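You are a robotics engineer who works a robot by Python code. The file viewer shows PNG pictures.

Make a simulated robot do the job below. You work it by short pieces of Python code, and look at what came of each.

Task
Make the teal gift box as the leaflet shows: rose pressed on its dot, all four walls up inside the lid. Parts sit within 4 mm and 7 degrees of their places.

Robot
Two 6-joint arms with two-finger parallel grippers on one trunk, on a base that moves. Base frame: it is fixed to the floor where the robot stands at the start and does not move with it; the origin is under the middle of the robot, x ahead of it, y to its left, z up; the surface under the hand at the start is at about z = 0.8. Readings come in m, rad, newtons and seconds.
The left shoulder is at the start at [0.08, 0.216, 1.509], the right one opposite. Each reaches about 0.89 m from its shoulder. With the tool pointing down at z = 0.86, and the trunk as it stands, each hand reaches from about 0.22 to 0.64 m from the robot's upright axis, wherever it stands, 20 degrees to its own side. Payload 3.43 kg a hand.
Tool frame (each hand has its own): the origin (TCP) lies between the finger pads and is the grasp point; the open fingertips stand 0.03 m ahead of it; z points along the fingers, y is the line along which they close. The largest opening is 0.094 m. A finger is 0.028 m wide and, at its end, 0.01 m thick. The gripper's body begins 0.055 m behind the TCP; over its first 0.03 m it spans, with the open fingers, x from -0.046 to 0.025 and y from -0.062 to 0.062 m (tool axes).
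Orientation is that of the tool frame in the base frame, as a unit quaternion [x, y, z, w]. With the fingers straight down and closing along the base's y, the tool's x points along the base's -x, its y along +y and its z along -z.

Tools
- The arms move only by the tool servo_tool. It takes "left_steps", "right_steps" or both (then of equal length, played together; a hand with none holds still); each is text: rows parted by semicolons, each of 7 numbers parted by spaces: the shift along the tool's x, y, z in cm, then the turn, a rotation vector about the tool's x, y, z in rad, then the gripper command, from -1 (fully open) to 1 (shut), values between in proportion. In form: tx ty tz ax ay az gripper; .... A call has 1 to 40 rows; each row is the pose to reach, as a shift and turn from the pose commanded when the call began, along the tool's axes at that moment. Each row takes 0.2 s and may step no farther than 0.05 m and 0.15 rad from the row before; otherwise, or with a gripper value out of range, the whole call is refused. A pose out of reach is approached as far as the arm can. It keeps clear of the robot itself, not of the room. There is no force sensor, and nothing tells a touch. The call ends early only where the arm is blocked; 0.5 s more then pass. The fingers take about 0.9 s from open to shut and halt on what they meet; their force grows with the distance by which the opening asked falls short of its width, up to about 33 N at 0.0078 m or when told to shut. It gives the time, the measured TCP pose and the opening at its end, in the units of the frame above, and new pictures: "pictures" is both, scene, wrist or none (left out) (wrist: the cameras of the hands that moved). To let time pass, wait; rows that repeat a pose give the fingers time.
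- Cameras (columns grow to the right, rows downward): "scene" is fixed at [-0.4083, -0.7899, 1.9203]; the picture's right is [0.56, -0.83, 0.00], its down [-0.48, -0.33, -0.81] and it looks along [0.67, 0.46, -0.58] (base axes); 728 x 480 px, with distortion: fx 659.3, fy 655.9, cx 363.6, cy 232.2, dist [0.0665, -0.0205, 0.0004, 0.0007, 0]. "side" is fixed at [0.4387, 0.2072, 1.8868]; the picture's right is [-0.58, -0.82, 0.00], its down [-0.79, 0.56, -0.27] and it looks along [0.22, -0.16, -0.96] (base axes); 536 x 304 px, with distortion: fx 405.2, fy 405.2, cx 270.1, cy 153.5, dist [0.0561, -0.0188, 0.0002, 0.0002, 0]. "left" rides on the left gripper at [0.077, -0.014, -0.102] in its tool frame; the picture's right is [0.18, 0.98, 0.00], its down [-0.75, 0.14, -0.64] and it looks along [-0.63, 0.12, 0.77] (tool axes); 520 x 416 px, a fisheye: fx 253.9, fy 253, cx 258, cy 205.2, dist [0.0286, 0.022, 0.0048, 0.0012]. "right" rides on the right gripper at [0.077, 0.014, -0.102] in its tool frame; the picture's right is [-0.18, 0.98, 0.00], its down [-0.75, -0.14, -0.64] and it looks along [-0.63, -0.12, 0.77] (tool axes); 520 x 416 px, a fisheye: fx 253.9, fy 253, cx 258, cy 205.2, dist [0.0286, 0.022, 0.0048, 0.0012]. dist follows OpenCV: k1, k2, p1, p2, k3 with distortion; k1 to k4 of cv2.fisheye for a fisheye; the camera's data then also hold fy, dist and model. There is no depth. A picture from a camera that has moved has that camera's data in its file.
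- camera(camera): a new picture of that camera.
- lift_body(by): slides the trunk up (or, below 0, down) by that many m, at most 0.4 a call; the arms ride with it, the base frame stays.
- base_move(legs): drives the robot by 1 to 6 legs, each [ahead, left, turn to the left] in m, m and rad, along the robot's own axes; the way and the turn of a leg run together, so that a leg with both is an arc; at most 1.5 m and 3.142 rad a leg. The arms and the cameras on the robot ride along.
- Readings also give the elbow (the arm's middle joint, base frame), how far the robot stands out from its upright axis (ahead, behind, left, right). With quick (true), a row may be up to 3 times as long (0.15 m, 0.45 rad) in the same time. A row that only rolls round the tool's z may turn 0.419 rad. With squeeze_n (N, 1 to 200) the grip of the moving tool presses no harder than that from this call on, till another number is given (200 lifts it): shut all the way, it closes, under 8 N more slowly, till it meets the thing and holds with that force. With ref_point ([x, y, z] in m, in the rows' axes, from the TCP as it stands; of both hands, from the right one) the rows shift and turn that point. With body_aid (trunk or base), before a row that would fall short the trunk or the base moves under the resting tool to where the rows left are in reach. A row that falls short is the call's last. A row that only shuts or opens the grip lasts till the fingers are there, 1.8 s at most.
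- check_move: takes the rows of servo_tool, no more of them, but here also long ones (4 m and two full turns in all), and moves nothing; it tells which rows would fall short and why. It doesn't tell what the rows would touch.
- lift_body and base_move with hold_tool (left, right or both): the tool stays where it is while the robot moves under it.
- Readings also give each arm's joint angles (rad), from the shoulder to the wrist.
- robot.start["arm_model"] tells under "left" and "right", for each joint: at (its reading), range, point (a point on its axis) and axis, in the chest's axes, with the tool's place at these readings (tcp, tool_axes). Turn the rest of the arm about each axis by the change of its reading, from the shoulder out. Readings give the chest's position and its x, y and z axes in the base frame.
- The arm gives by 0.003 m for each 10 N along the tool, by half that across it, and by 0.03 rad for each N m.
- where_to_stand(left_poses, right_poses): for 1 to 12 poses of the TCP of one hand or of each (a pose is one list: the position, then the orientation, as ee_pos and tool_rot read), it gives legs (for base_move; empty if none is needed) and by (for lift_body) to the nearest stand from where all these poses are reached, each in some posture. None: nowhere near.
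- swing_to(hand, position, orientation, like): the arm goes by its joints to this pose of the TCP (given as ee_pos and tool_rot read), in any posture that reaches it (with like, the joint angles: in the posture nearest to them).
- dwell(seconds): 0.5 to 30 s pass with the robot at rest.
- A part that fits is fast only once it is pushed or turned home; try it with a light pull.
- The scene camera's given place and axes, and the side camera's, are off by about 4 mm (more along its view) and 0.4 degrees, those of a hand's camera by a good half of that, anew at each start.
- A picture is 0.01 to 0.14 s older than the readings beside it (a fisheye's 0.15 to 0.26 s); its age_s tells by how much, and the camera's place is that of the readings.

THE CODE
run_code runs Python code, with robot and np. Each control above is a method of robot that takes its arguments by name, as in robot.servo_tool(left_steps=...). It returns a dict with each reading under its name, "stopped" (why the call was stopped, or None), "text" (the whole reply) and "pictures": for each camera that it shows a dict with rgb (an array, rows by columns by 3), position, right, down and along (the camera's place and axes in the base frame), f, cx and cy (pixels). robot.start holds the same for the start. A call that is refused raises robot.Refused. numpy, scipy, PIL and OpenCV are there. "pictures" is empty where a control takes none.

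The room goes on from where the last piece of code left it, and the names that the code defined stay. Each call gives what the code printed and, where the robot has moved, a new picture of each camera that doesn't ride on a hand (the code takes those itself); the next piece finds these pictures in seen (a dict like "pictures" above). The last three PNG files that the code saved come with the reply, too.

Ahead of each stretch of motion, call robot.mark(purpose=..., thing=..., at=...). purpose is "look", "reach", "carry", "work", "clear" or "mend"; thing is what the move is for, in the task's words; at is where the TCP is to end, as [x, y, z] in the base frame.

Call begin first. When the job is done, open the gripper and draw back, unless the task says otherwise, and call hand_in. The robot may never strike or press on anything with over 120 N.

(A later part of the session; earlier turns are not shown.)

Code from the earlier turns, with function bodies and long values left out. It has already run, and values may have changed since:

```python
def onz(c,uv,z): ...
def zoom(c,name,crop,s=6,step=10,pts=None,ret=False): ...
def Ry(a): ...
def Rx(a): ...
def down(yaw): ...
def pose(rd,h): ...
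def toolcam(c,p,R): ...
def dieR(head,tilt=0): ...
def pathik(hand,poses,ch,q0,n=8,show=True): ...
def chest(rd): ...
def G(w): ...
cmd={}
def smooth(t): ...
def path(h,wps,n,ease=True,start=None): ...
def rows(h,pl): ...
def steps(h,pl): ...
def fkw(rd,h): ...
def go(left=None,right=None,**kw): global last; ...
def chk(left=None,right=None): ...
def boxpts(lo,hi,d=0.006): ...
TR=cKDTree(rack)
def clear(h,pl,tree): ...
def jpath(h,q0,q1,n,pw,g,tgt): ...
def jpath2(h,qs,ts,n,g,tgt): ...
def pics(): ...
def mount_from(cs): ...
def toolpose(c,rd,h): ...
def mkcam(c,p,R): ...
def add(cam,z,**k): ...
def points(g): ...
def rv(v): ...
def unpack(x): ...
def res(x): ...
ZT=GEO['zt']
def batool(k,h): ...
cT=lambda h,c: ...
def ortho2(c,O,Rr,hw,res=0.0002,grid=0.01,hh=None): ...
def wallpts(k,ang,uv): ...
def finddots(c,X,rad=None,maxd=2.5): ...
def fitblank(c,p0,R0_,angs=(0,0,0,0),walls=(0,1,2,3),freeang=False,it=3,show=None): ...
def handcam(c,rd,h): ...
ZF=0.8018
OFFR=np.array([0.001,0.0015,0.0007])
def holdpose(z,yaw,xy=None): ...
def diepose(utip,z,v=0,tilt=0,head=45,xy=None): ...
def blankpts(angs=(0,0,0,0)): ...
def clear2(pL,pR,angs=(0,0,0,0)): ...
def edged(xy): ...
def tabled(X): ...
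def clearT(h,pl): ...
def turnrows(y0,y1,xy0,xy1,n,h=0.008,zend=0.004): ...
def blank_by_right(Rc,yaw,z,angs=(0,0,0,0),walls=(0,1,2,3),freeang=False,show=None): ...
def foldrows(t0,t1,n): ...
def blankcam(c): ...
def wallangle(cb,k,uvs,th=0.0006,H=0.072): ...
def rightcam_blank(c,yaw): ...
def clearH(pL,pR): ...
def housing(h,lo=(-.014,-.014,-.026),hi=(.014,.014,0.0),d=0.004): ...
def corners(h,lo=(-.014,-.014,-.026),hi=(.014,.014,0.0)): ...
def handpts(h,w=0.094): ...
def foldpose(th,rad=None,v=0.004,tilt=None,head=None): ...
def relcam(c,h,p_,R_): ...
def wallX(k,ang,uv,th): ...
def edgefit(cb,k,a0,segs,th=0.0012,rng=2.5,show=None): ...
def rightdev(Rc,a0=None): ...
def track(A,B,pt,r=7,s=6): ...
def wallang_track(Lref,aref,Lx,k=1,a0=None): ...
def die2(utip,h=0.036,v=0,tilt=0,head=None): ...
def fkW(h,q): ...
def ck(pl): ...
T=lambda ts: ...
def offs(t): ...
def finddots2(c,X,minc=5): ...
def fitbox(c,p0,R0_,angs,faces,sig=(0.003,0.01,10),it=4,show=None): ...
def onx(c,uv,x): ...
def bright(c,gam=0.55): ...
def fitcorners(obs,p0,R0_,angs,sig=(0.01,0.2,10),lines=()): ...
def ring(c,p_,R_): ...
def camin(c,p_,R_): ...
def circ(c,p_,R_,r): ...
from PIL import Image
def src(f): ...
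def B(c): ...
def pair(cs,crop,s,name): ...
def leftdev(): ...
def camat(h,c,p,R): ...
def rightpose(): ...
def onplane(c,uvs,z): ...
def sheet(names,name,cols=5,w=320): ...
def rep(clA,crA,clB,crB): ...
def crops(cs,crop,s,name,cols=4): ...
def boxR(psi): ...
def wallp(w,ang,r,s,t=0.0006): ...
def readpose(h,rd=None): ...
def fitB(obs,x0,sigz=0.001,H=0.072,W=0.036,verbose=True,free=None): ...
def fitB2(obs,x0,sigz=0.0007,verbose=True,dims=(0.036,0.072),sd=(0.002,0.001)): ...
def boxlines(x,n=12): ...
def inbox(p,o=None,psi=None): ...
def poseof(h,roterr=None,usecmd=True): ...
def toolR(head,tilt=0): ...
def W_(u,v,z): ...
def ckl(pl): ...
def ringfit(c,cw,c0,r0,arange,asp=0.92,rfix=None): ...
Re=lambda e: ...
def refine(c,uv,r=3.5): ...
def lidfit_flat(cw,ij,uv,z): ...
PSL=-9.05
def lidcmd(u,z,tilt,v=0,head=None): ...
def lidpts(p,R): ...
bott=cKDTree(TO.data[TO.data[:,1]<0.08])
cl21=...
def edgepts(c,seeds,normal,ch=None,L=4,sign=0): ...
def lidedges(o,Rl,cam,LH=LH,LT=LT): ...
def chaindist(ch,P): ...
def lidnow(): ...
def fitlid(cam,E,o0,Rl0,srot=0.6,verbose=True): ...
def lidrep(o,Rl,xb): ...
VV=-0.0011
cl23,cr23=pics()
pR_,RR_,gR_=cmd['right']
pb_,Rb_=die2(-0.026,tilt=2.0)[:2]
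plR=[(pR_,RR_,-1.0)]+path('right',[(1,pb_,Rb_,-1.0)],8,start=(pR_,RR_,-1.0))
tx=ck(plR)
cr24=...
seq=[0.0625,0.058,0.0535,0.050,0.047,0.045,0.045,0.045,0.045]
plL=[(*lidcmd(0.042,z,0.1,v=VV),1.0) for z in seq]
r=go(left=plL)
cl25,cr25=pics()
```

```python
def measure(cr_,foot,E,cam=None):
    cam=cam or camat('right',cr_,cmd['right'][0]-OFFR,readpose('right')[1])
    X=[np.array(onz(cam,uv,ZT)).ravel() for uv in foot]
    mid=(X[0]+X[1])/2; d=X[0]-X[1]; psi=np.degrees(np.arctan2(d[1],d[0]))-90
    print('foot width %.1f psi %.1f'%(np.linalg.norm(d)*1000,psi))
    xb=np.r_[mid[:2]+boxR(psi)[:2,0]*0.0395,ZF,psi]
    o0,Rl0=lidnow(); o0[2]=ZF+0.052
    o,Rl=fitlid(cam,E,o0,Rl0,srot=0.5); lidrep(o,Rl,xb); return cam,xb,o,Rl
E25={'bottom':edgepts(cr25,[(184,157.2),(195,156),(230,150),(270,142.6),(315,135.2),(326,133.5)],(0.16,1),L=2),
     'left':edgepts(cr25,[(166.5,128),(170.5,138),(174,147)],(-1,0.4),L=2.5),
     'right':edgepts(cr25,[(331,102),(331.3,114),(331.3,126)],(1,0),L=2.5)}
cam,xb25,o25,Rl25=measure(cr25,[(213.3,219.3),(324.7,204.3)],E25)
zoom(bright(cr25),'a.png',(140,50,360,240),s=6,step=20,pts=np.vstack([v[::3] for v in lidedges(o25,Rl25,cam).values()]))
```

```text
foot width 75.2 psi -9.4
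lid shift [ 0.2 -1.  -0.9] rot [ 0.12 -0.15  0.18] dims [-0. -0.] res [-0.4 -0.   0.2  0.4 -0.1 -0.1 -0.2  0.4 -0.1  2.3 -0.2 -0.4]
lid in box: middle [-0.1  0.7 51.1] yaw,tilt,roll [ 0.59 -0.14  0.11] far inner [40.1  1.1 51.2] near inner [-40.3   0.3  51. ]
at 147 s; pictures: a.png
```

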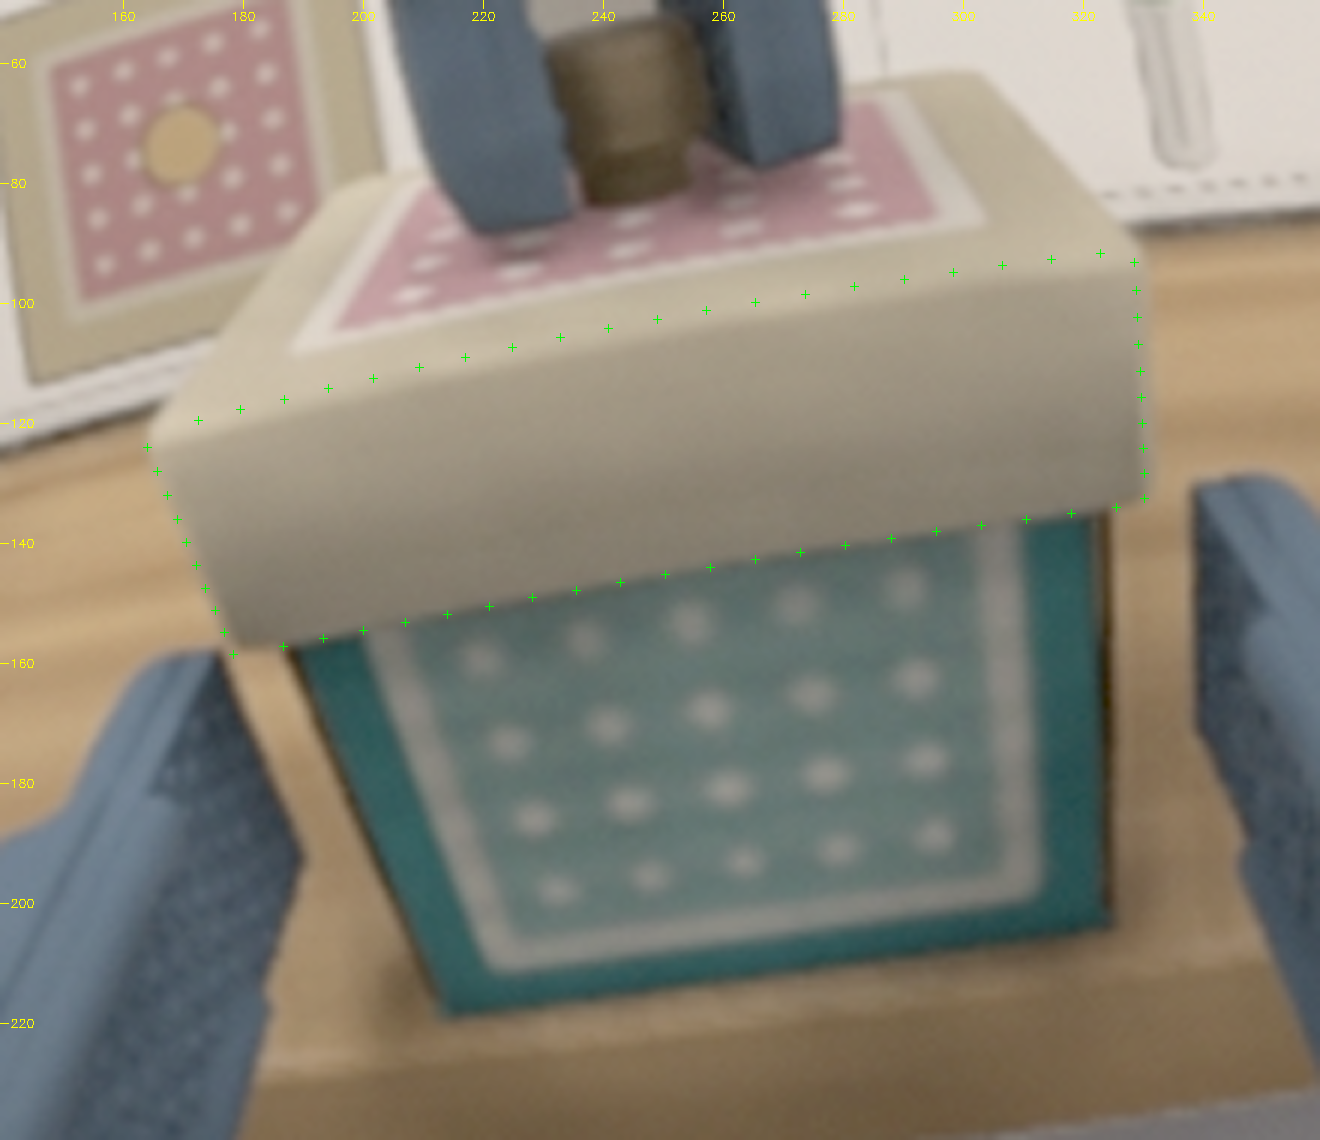

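```python
seq=[0.048,0.0515,0.054,0.056,0.056,0.056]
plL=[(*lidcmd(0.042,z,0.1,v=VV),1.0) for z in seq]
robot.mark(purpose='work',thing='lid: light pull',at=[float(x) for x in plL[-1][0]])
r=go(left=plL)
cl26,cr26=pics()
print('lid in hand',track(cl21,cl26,(258,128),r=8,s=6),'far wall in L',track(cl25,cl26,(246,68),r=6,s=6))
print('near wall',track(cr25,cr26,(260,180),r=10,s=9),'lid corner',track(cr25,cr26,(328,131),r=6,s=10),'lid dots',track(cr25,cr26,(290,86),r=8,s=10),'leaflet',track(cr25,cr26,(168,74),r=10,s=5))
pair([cr25,cr26],(140,50,360,250),4,'a.png')
```

```text
t 147.9 stopped None
left cmd [ 0.6236 -0.1341  0.9122] read [ 0.6219 -0.1342  0.9109] rot err [-0.0004  0.0004  0.0006] w 0.0161
lid in hand [0.15 0.05] far wall in L [-0.35 -0.25]
near wall [-2.15 -2.85] lid corner [-0.55 -4.45] lid dots [-1.35 -5.75] leaflet [-0.75 -0.15]
at 148 s; pictures: scene, side, a.png
```

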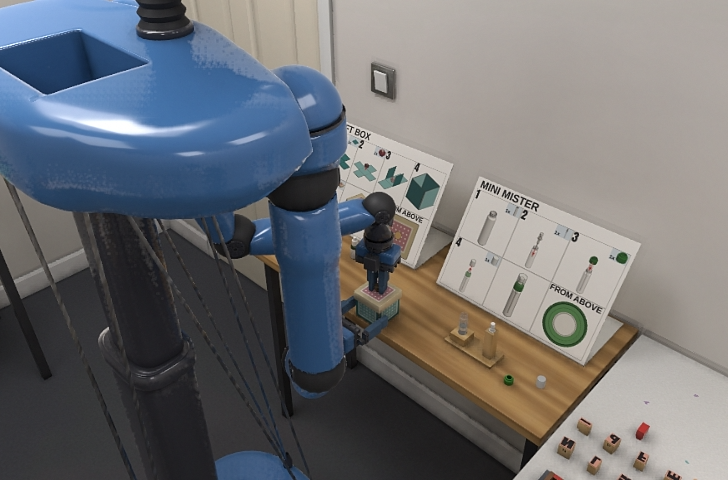

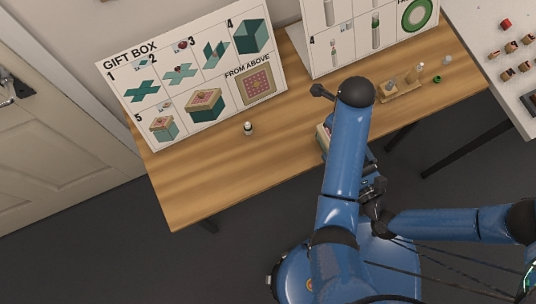

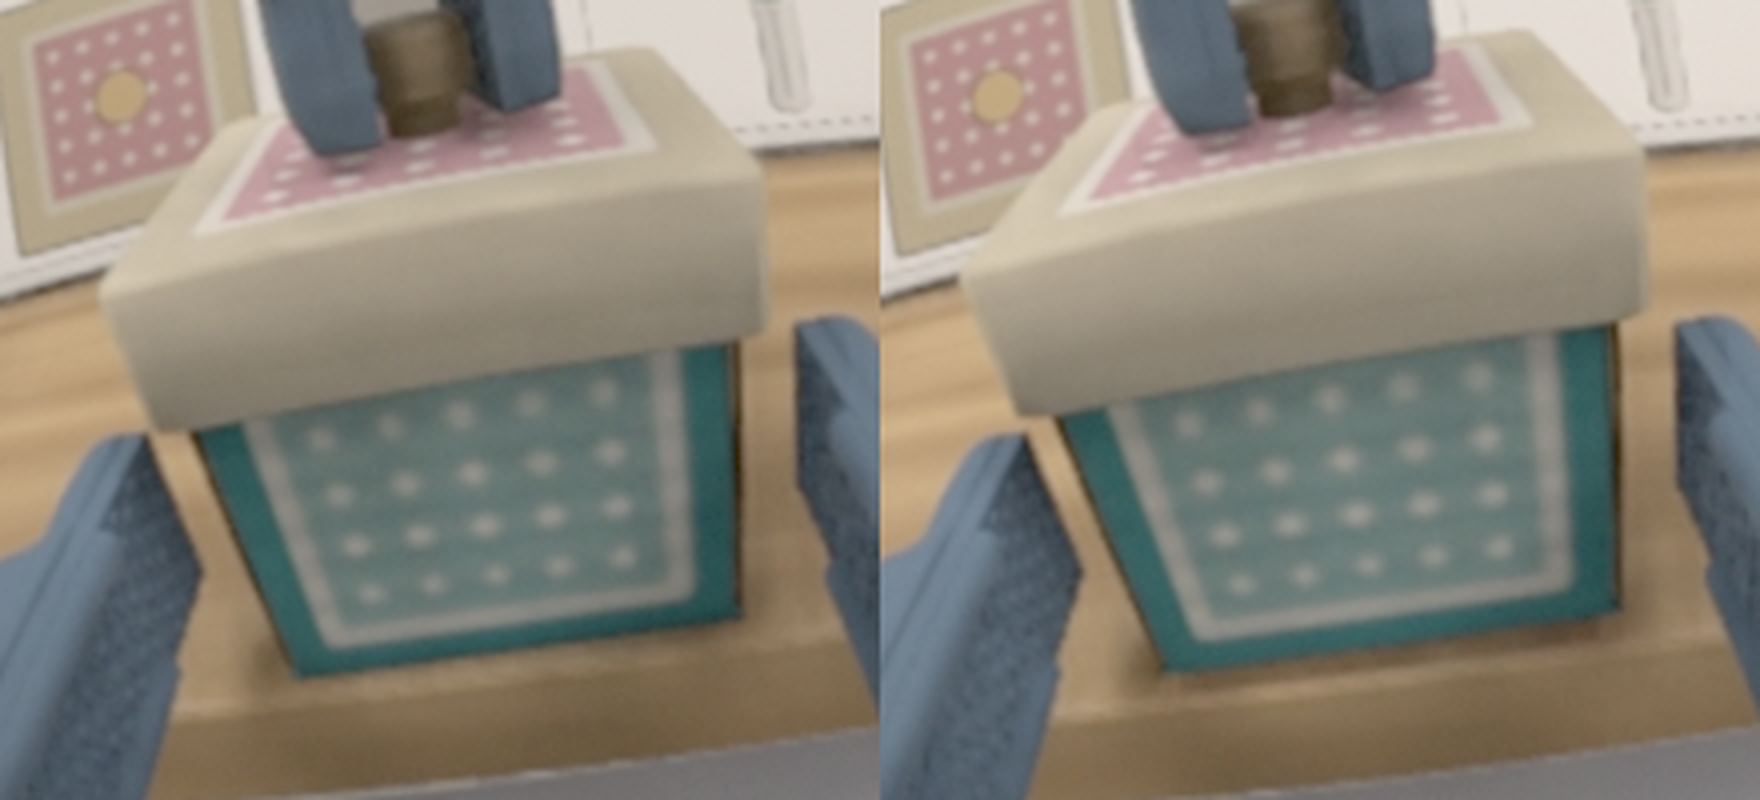

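```python
DU=0.050
pset,Rset=lidcmd(0.042+DU,0.049,0.1,v=VV)
wps=[(0.2,lidcmd(0.046,0.0585,0.1,v=VV)[0],Rset,1.0),(0.72,lidcmd(0.042+DU-0.001,0.0575,0.1,v=VV)[0],Rset,1.0),(0.85,lidcmd(0.042+DU,0.0535,0.1,v=VV)[0],Rset,1.0),(1,pset,Rset,1.0)]
plL=path('left',wps,10)
for p,R,g in plL: print(np.round(p,4))
g50=G(0.05)
pout=[(pset+[0,0,0.045],Rset,g50),(np.array([0.62,-0.07,0.975]),toolR(10),-1),(np.array([0.57,0.0,0.98]),toolR(15),-1)]
print(ckl(plL+pout))
pR_,RR_,_=cmd['right']
for nm,d,hd in [('a',(-0.04,-0.05,0.05),-9),('b',(-0.04,-0.07,0.03),-9),('c',(-0.03,-0.0,0.08),-9),('d',(-0.05,-0.06,0.02),15),('e',(-0.05,0.0,0.03),20),('f',(-0.05,-0.03,0.03),25)]:
    q=pR_+boxR(PSL)@np.array(d); Rq=boxR(hd+9.1)@RR_
    pl=path('right',[(1,q,Rq,-1.0)],7)
    print(nm,np.round(q,3),ck(pl)[:200],np.round(clearT('right',pl).min(),3),round(min(clear('right',pl,TR)),3))
```

```text
[ 0.6242 -0.1341  0.9133]
[ 0.6262 -0.1345  0.9145]
[ 0.6303 -0.1351  0.9147]
[ 0.6411 -0.1369  0.9146]
[ 0.6555 -0.1391  0.9144]
[ 0.6676 -0.1411  0.914 ]
[ 0.6722 -0.1418  0.9134]
[ 0.673  -0.1419  0.9097]
[ 0.673  -0.1419  0.9071]
[ 0.673  -0.1419  0.9052]
left hand would fall short: row 13 (row 13: joint 5 at its end (1 is at the shoulder); short by 0.088 m and 0.105 rad; the last pose is in reach with the trunk moved by 0.05 m; with body_aid the robot looks for a place from which the rows are in reach)
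a [ 0.518 -0.168  0.887] right hand would fall short: row 6, 7 (row 6: the arm would meet the robot's body; short by 0.013 m and 0.0 rad; no clear posture reaches the last pose from here; it does with the base 0.071 m ahead a 0.025 0.12
b [ 0.515 -0.188  0.867] every row is in reach 0.023 0.106
c [ 0.536 -0.121  0.917] right hand would fall short: row 3, 4, 5, 6, 7 (row 3: the arm would meet the robot's body; short by 0.012 m and 0.0 rad; no clear posture reaches the last pose from here; it does with the base 0.0 m  0.028 0.129
d [ 0.507 -0.177  0.857] right hand would fall short: row 7 (row 7: joint 6 at its end (1 is at the shoulder); short by 0.007 m and 0.035 rad; another posture of the arm reaches the last pose; with body_aid the robot looks fo 0.022 0.111
e [ 0.516 -0.117  0.867] every row is in reach 0.023 0.13
f [ 0.511 -0.147  0.867] right hand would fall short: row 6, 7 (row 6: joint 6 at its end (1 is at the shoulder); short by 0.007 m and 0.07 rad; another posture of the arm reaches the last pose; with body_aid the robot looks  0.023 0.127
at 148 s; pictures: scene, side
```

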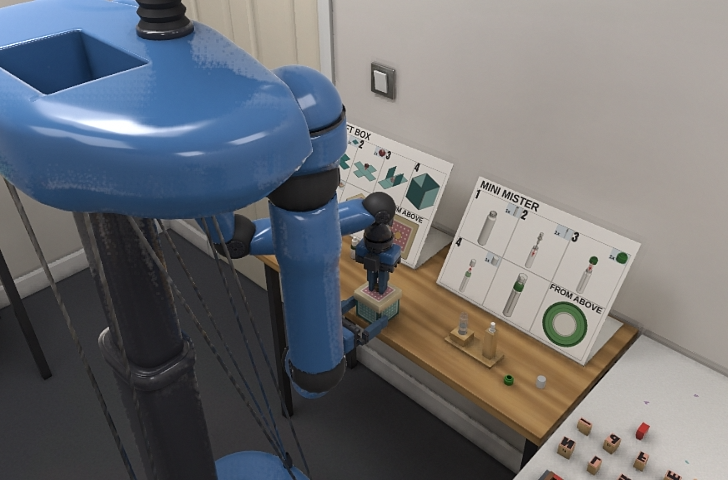

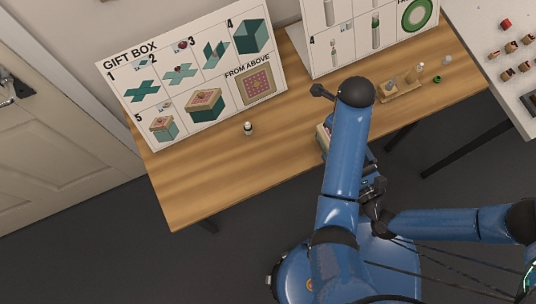

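```python
robot.mark(purpose='carry',thing='gift box',at=[float(x) for x in pset])
r=go(left=plL+[plL[-1]]*2)
cl27,cr27=pics()
print('lid in hand',track(cl21,cl27,(258,128),r=8,s=6),'far wall in L',track(cl25,cl27,(246,68),r=6,s=6))
zoom(bright(cr27),'a.png',(160,20,350,200),s=6,step=10)
for end in [(np.array([0.62,0.0,0.95]),toolR(15)),(np.array([0.64,0.02,0.96]),toolR(15)),(np.array([0.63,0.0,0.96]),toolR(15,-5))]:
    print(ckl([(pset+[0,0,0.045],Rset,g50),(np.array([0.65,-0.08,0.96]),toolR(10),-1),(*end,-1)])[:150])
```

```text
t 150.4 stopped None
left cmd [ 0.673  -0.1419  0.9052] read [ 0.6726 -0.1407  0.908 ] rot err [-0.0003 -0.0016  0.0006] w 0.0161
lid in hand [0.05 0.05] far wall in L [-0.35 -0.25]
every row is in reach
every row is in reach
every row is in reach
at 150 s; pictures: scene, side, a.png
```

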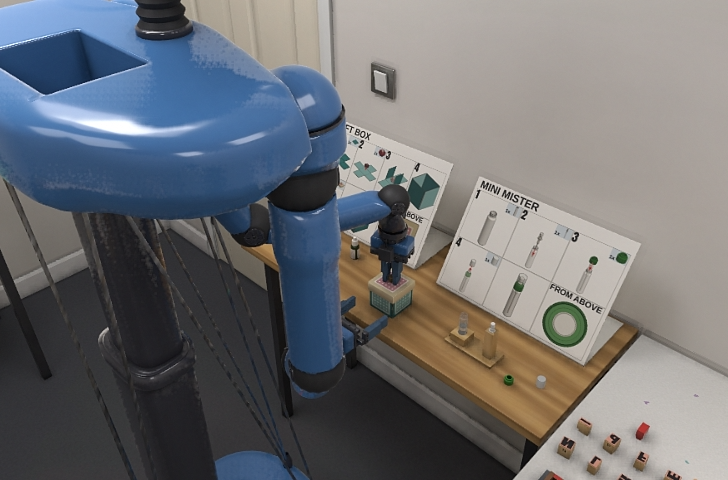

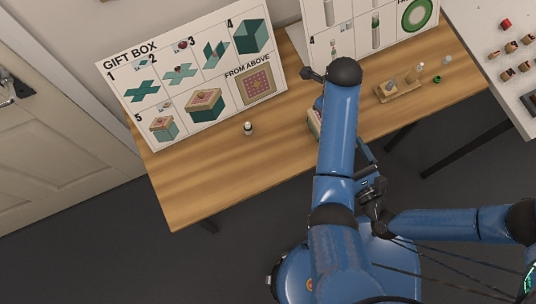

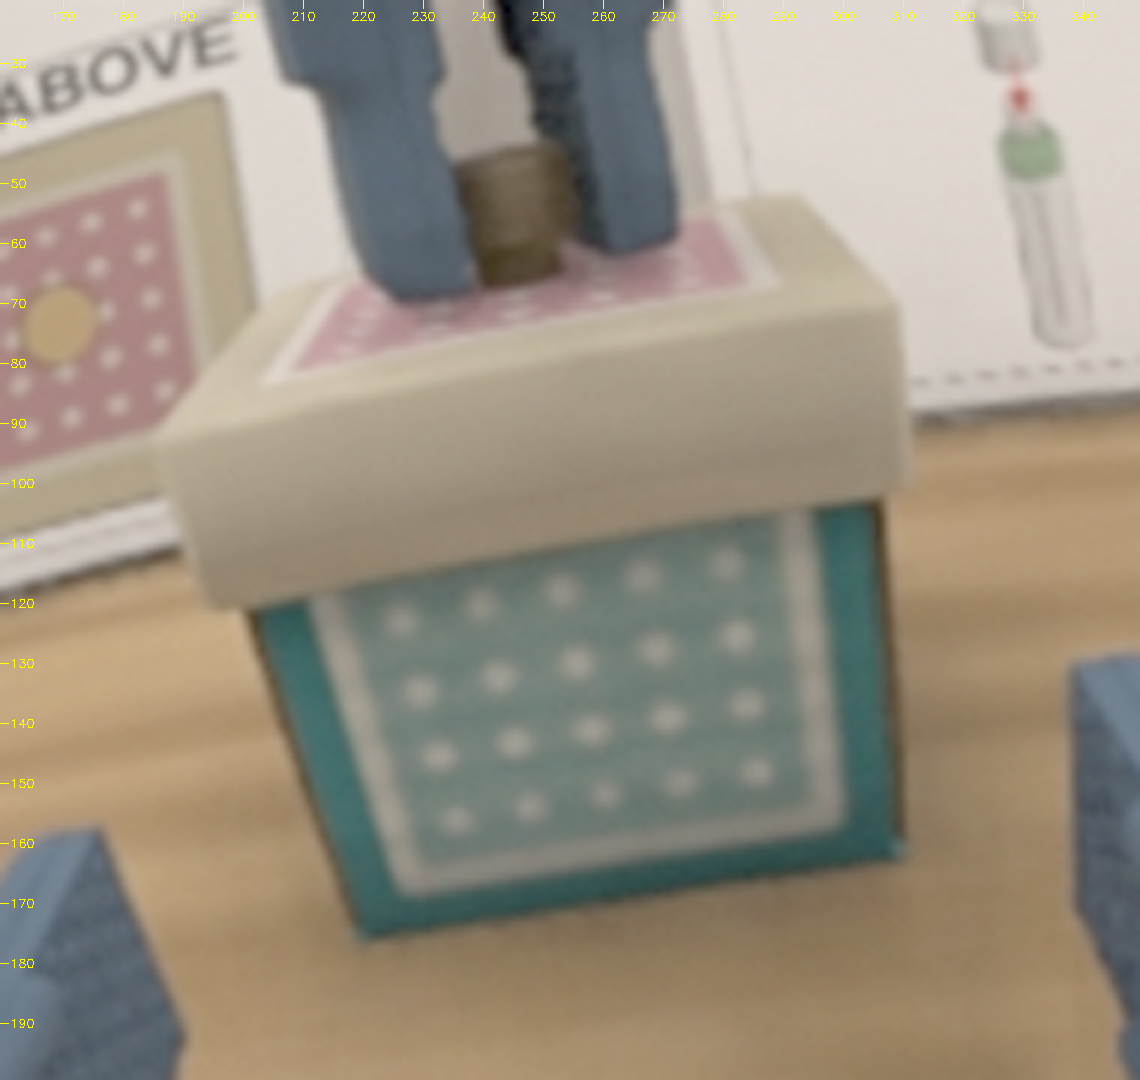

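```python
pe=np.r_[pset[:2],0.9082]
pend=np.array([0.63,0.01,0.958]); Rend=toolR(15)
plL=[(pe,Rset,1.0),(pe,Rset,1.0),(pe,Rset,G(0.04))]
plL+=path('left',[(0.36,pe+[0,0,0.040],Rset,G(0.07)),(0.6,np.array([0.660,-0.095,0.958]),toolR(10),-1.0),(1,pend,Rend,-1.0)],10,start=plL[-1])
pR_,RR_,_=cmd['right']; q=pR_+boxR(PSL)@np.array((-0.04,-0.07,0.03))
plR=[(pR_,RR_,-1.0)]*3+path('right',[(1,q,RR_,-1.0)],10)
for p,R,g in plL: print(np.round(p,3),round(g,2))
tx=robot.check_move(left_steps=rows('left',plL),right_steps=rows('right',plR))['text']; print(tx,steps('left',plL),steps('right',plR))
print('bottle',min(bott.query(p+handpts('left',0.094)@R.T)[0].min() for p,R,g in plL),'hands',np.round(clearH(plL,plR).min(),3))
if 'every row' in tx and steps('left',plL)[0]<0.0495:
    robot.mark(purpose='clear',thing='gift box',at=[float(x) for x in pend])
    r=go(left=plL+[plL[-1]],right=plR+[plR[-1]])
    cl28,cr28=pics()
    zoom(bright(cr28),'a.png',(60,10,330,210),s=5,step=20)
    zoom(bright(cl28),'b.png',(200,0,520,300),s=3.5,step=20)
```

```text
[ 0.673 -0.142  0.908] 1.0
[ 0.673 -0.142  0.908] 1.0
[ 0.673 -0.142  0.908] 0.15
[ 0.673 -0.142  0.918] 0.04
[ 0.673 -0.142  0.929] -0.12
[ 0.673 -0.142  0.941] -0.31
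[ 0.673 -0.142  0.949] -0.52
[ 0.667 -0.12   0.956] -0.79
[ 0.658 -0.09   0.958] -1.0
[ 0.651 -0.062  0.958] -1.0
[ 0.643 -0.034  0.958] -1.0
[ 0.636 -0.009  0.958] -1.0
[0.63  0.01  0.958] -1.0
every row is in reach (np.float64(0.031792418358488984), 0.02745483151984329) (np.float64(0.010666883331132904), 1.756195243063222e-16)
bottle 0.1295859037349019 hands 0.067
t 154.1 stopped None
left cmd [0.63  0.01  0.958] read [0.6291 0.011  0.9587] rot err [-0.002  -0.0003 -0.0052] w 0.0941
right cmd [ 0.5149 -0.1881  0.8666] read [ 0.5163 -0.1882  0.8668] rot err [-0.0008  0.0033 -0.0014] w 0.0936
at 154 s; pictures: scene, side, a.png, b.png
```

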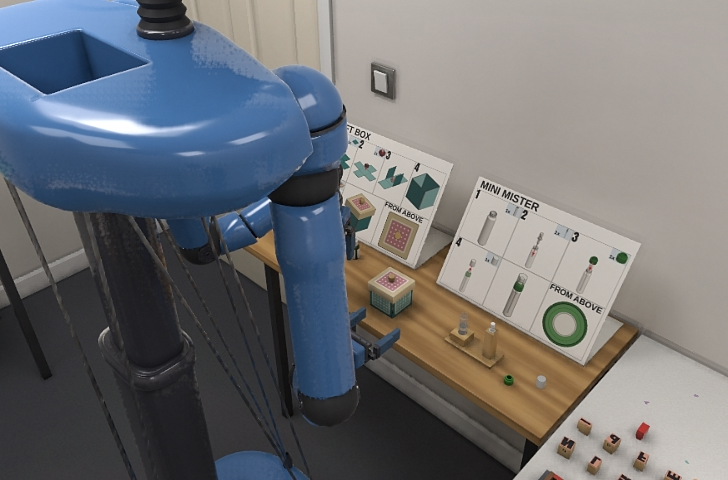

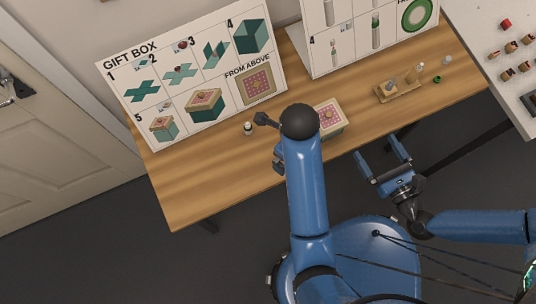

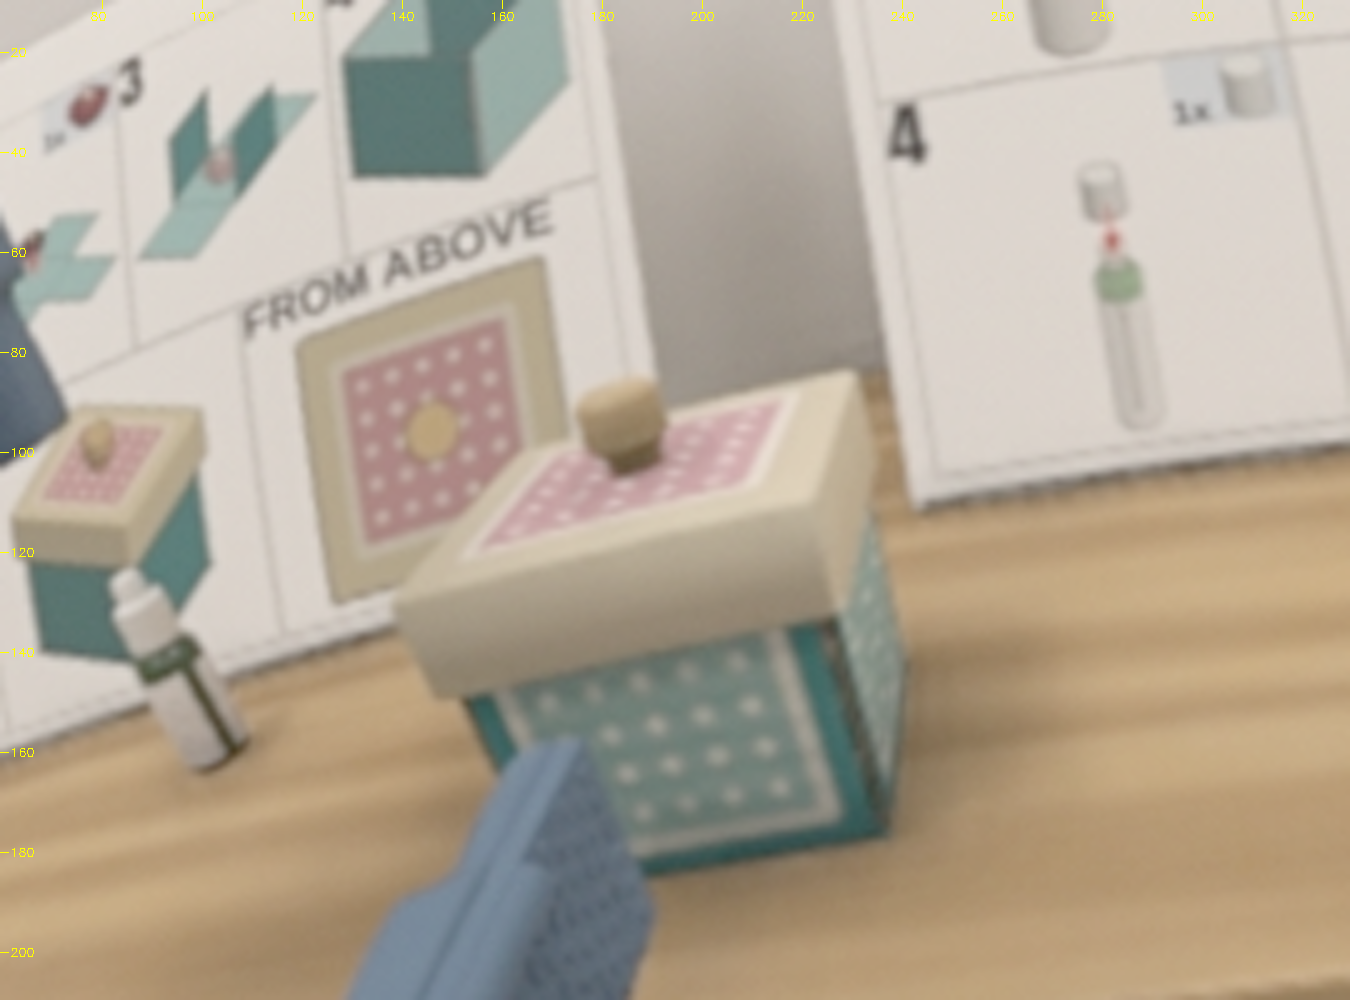

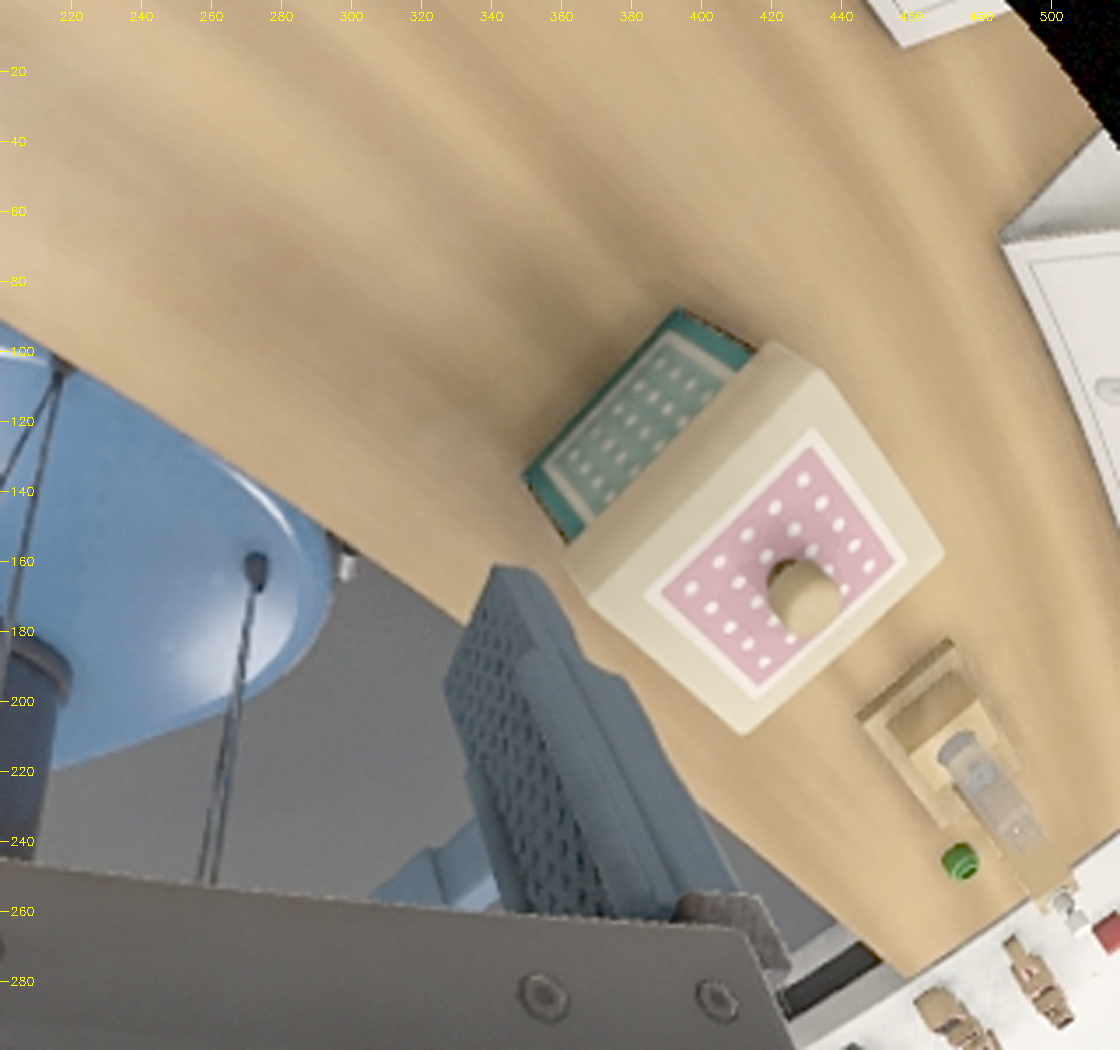

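```python
r=robot.dwell(seconds=4); last=r
cl29,cr29=pics()
print('knob',track(cr28,cr29,(184,94),r=9,s=4),'lid corner',track(cr28,cr29,(226,130),r=7,s=4),'wall dots',track(cr28,cr29,(202,160),r=9,s=4),'L lid',track(cl28,cl29,(415,155),r=10,s=4),'L wall',track(cl28,cl29,(383,120),r=8,s=4))
a0=robot.start['pictures']['side']['rgb']; a1=robot.camera(camera='side')['pictures']['side']['rgb']
b0=robot.start['pictures']['scene']['rgb']; b1=robot.camera(camera='scene')['pictures']['scene']['rgb']
Image.fromarray(np.vstack([a0[0:250,80:536],a1[0:250,80:536]])).resize((1140,1250),Image.LANCZOS).save('a.png')
Image.fromarray(np.hstack([b0[120:460,320:728],b1[120:460,320:728]])).resize((1632,680),Image.LANCZOS).save('b.png')
cam=camat('right',cr29,cmd['right'][0]-OFFR,readpose('right')[1])
o,Rl=np.r_[pset[:2]+[-0.0015,-0.001],ZF+0.052],boxR(-9.05)
E29={'bottom':edgepts(cr29,[(152,148),(175,143.7),(200,138.5),(220,134)],(0.2,1),L=2),'left':edgepts(cr29,[(140,135),(142.5,141),(144.5,146)],(-1,0.4),L=2.5)}
o,Rl=fitlid(cam,E29,o,Rl,srot=0.5); print('rim bottom above floor',o[2]-ZF)
```

```text
knob [-0.85  0.45] lid corner [-0.75  0.25] wall dots [-0.75  0.45] L lid [0.15 0.25] L wall [0.15 0.05]
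lid shift [-0.6  0.6 -0.9] rot [-0.03 -0.09 -0.05] dims [ 0. -0.] res [-0.2  0.3  0.1 -0.2 -0.5  0.3  0.1]
rim bottom above floor 0.0510642213523127
at 158 s; pictures: scene, side, a.png, b.png
```

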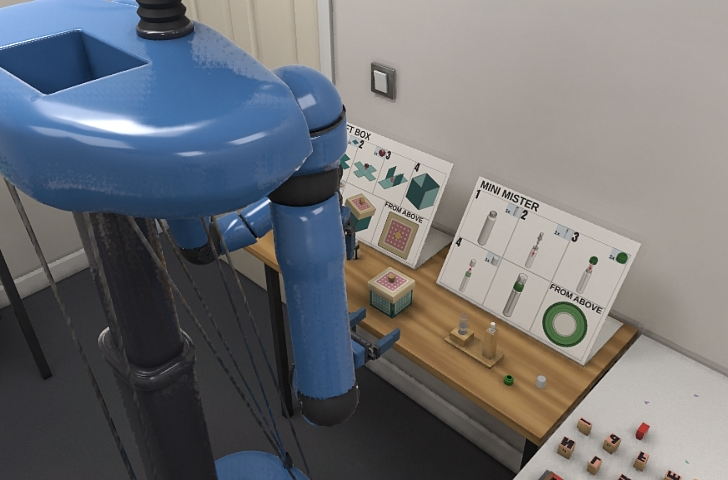

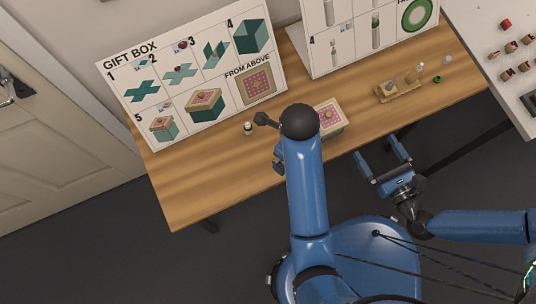

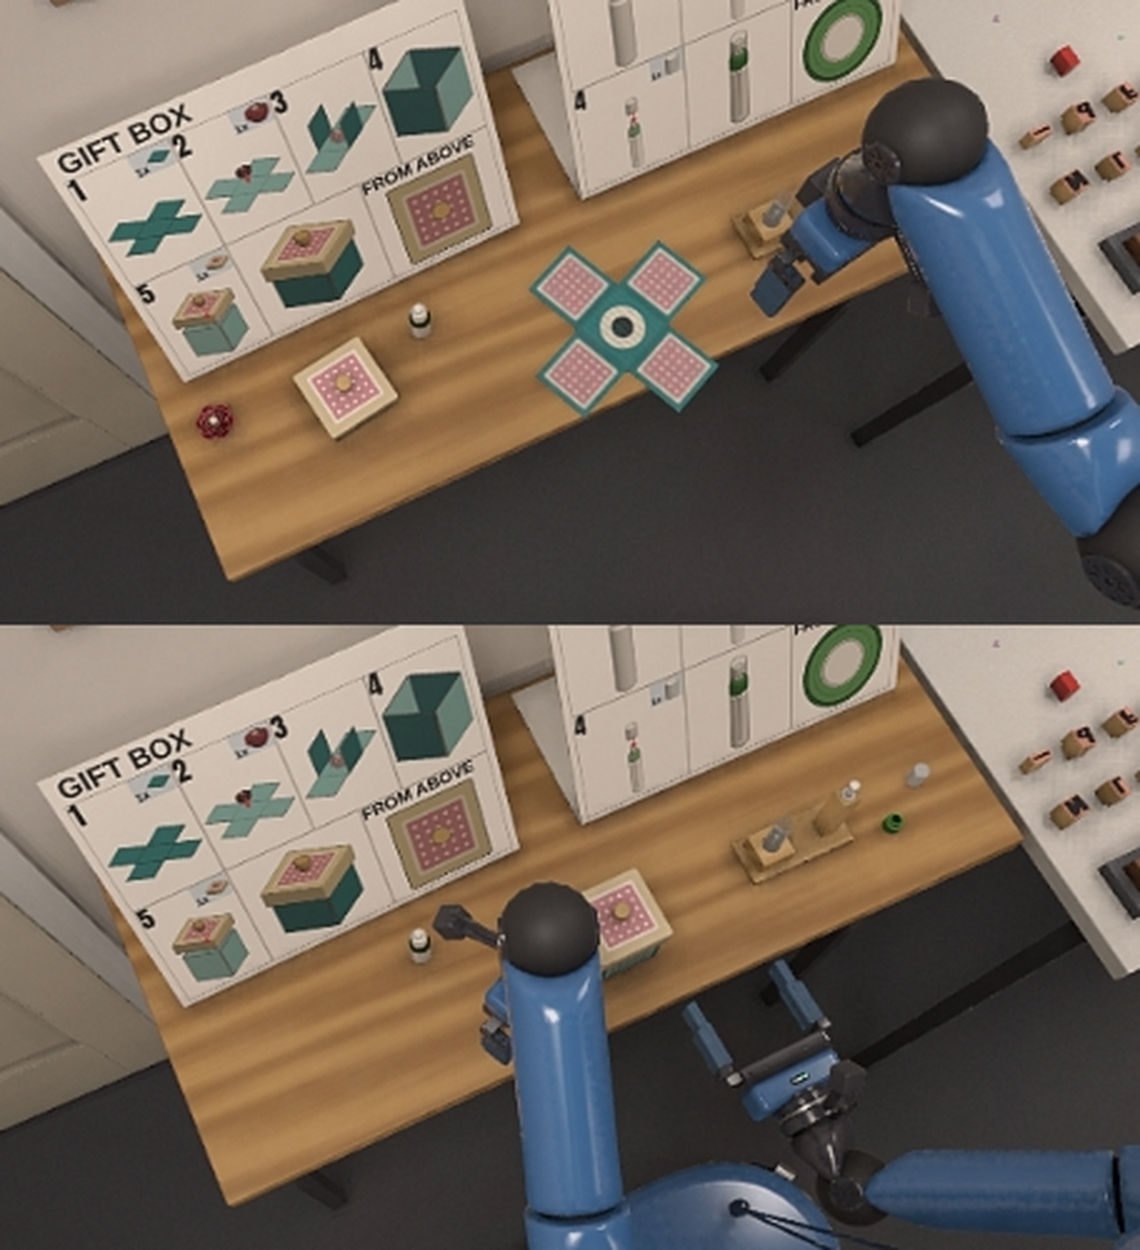

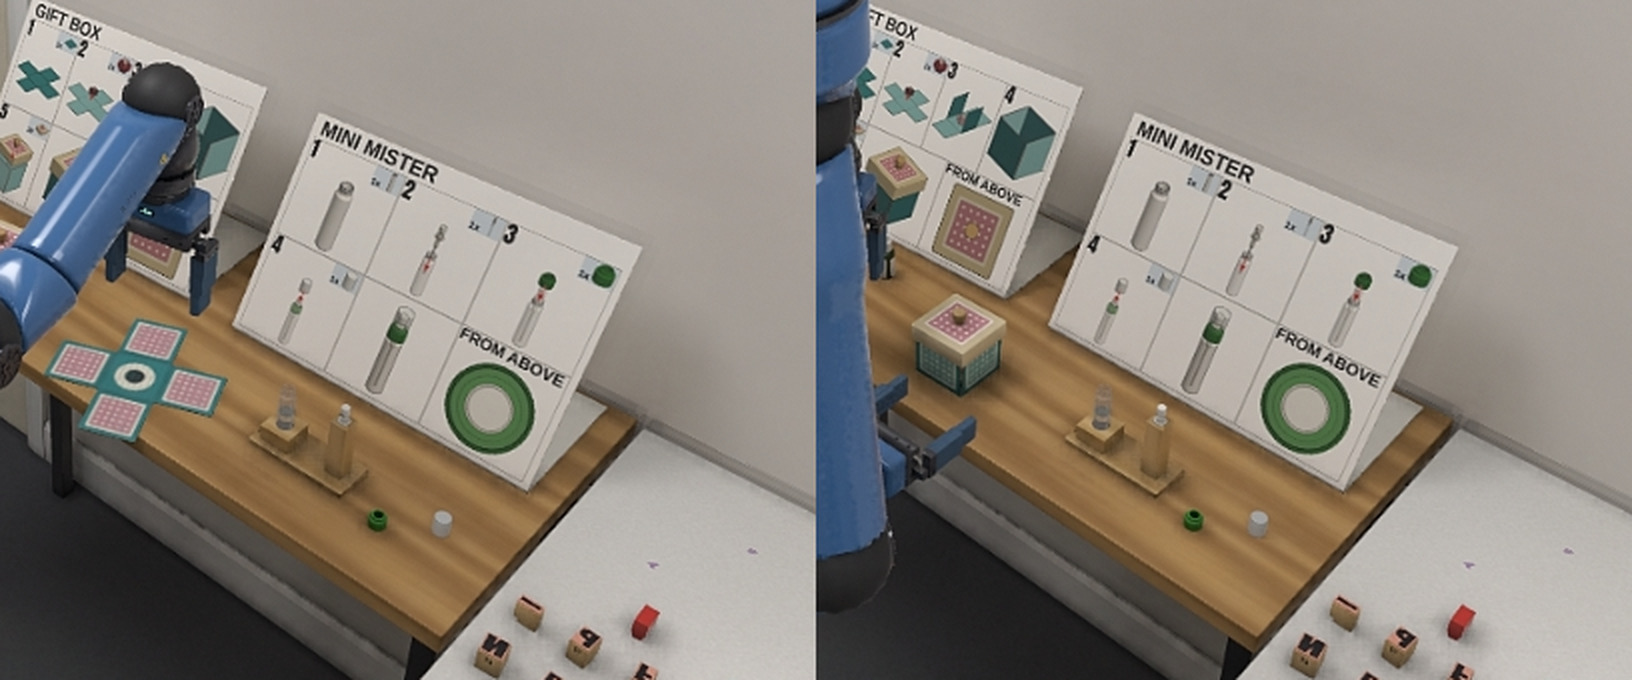

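Request:
hand_in()

```text
Handed in.
```

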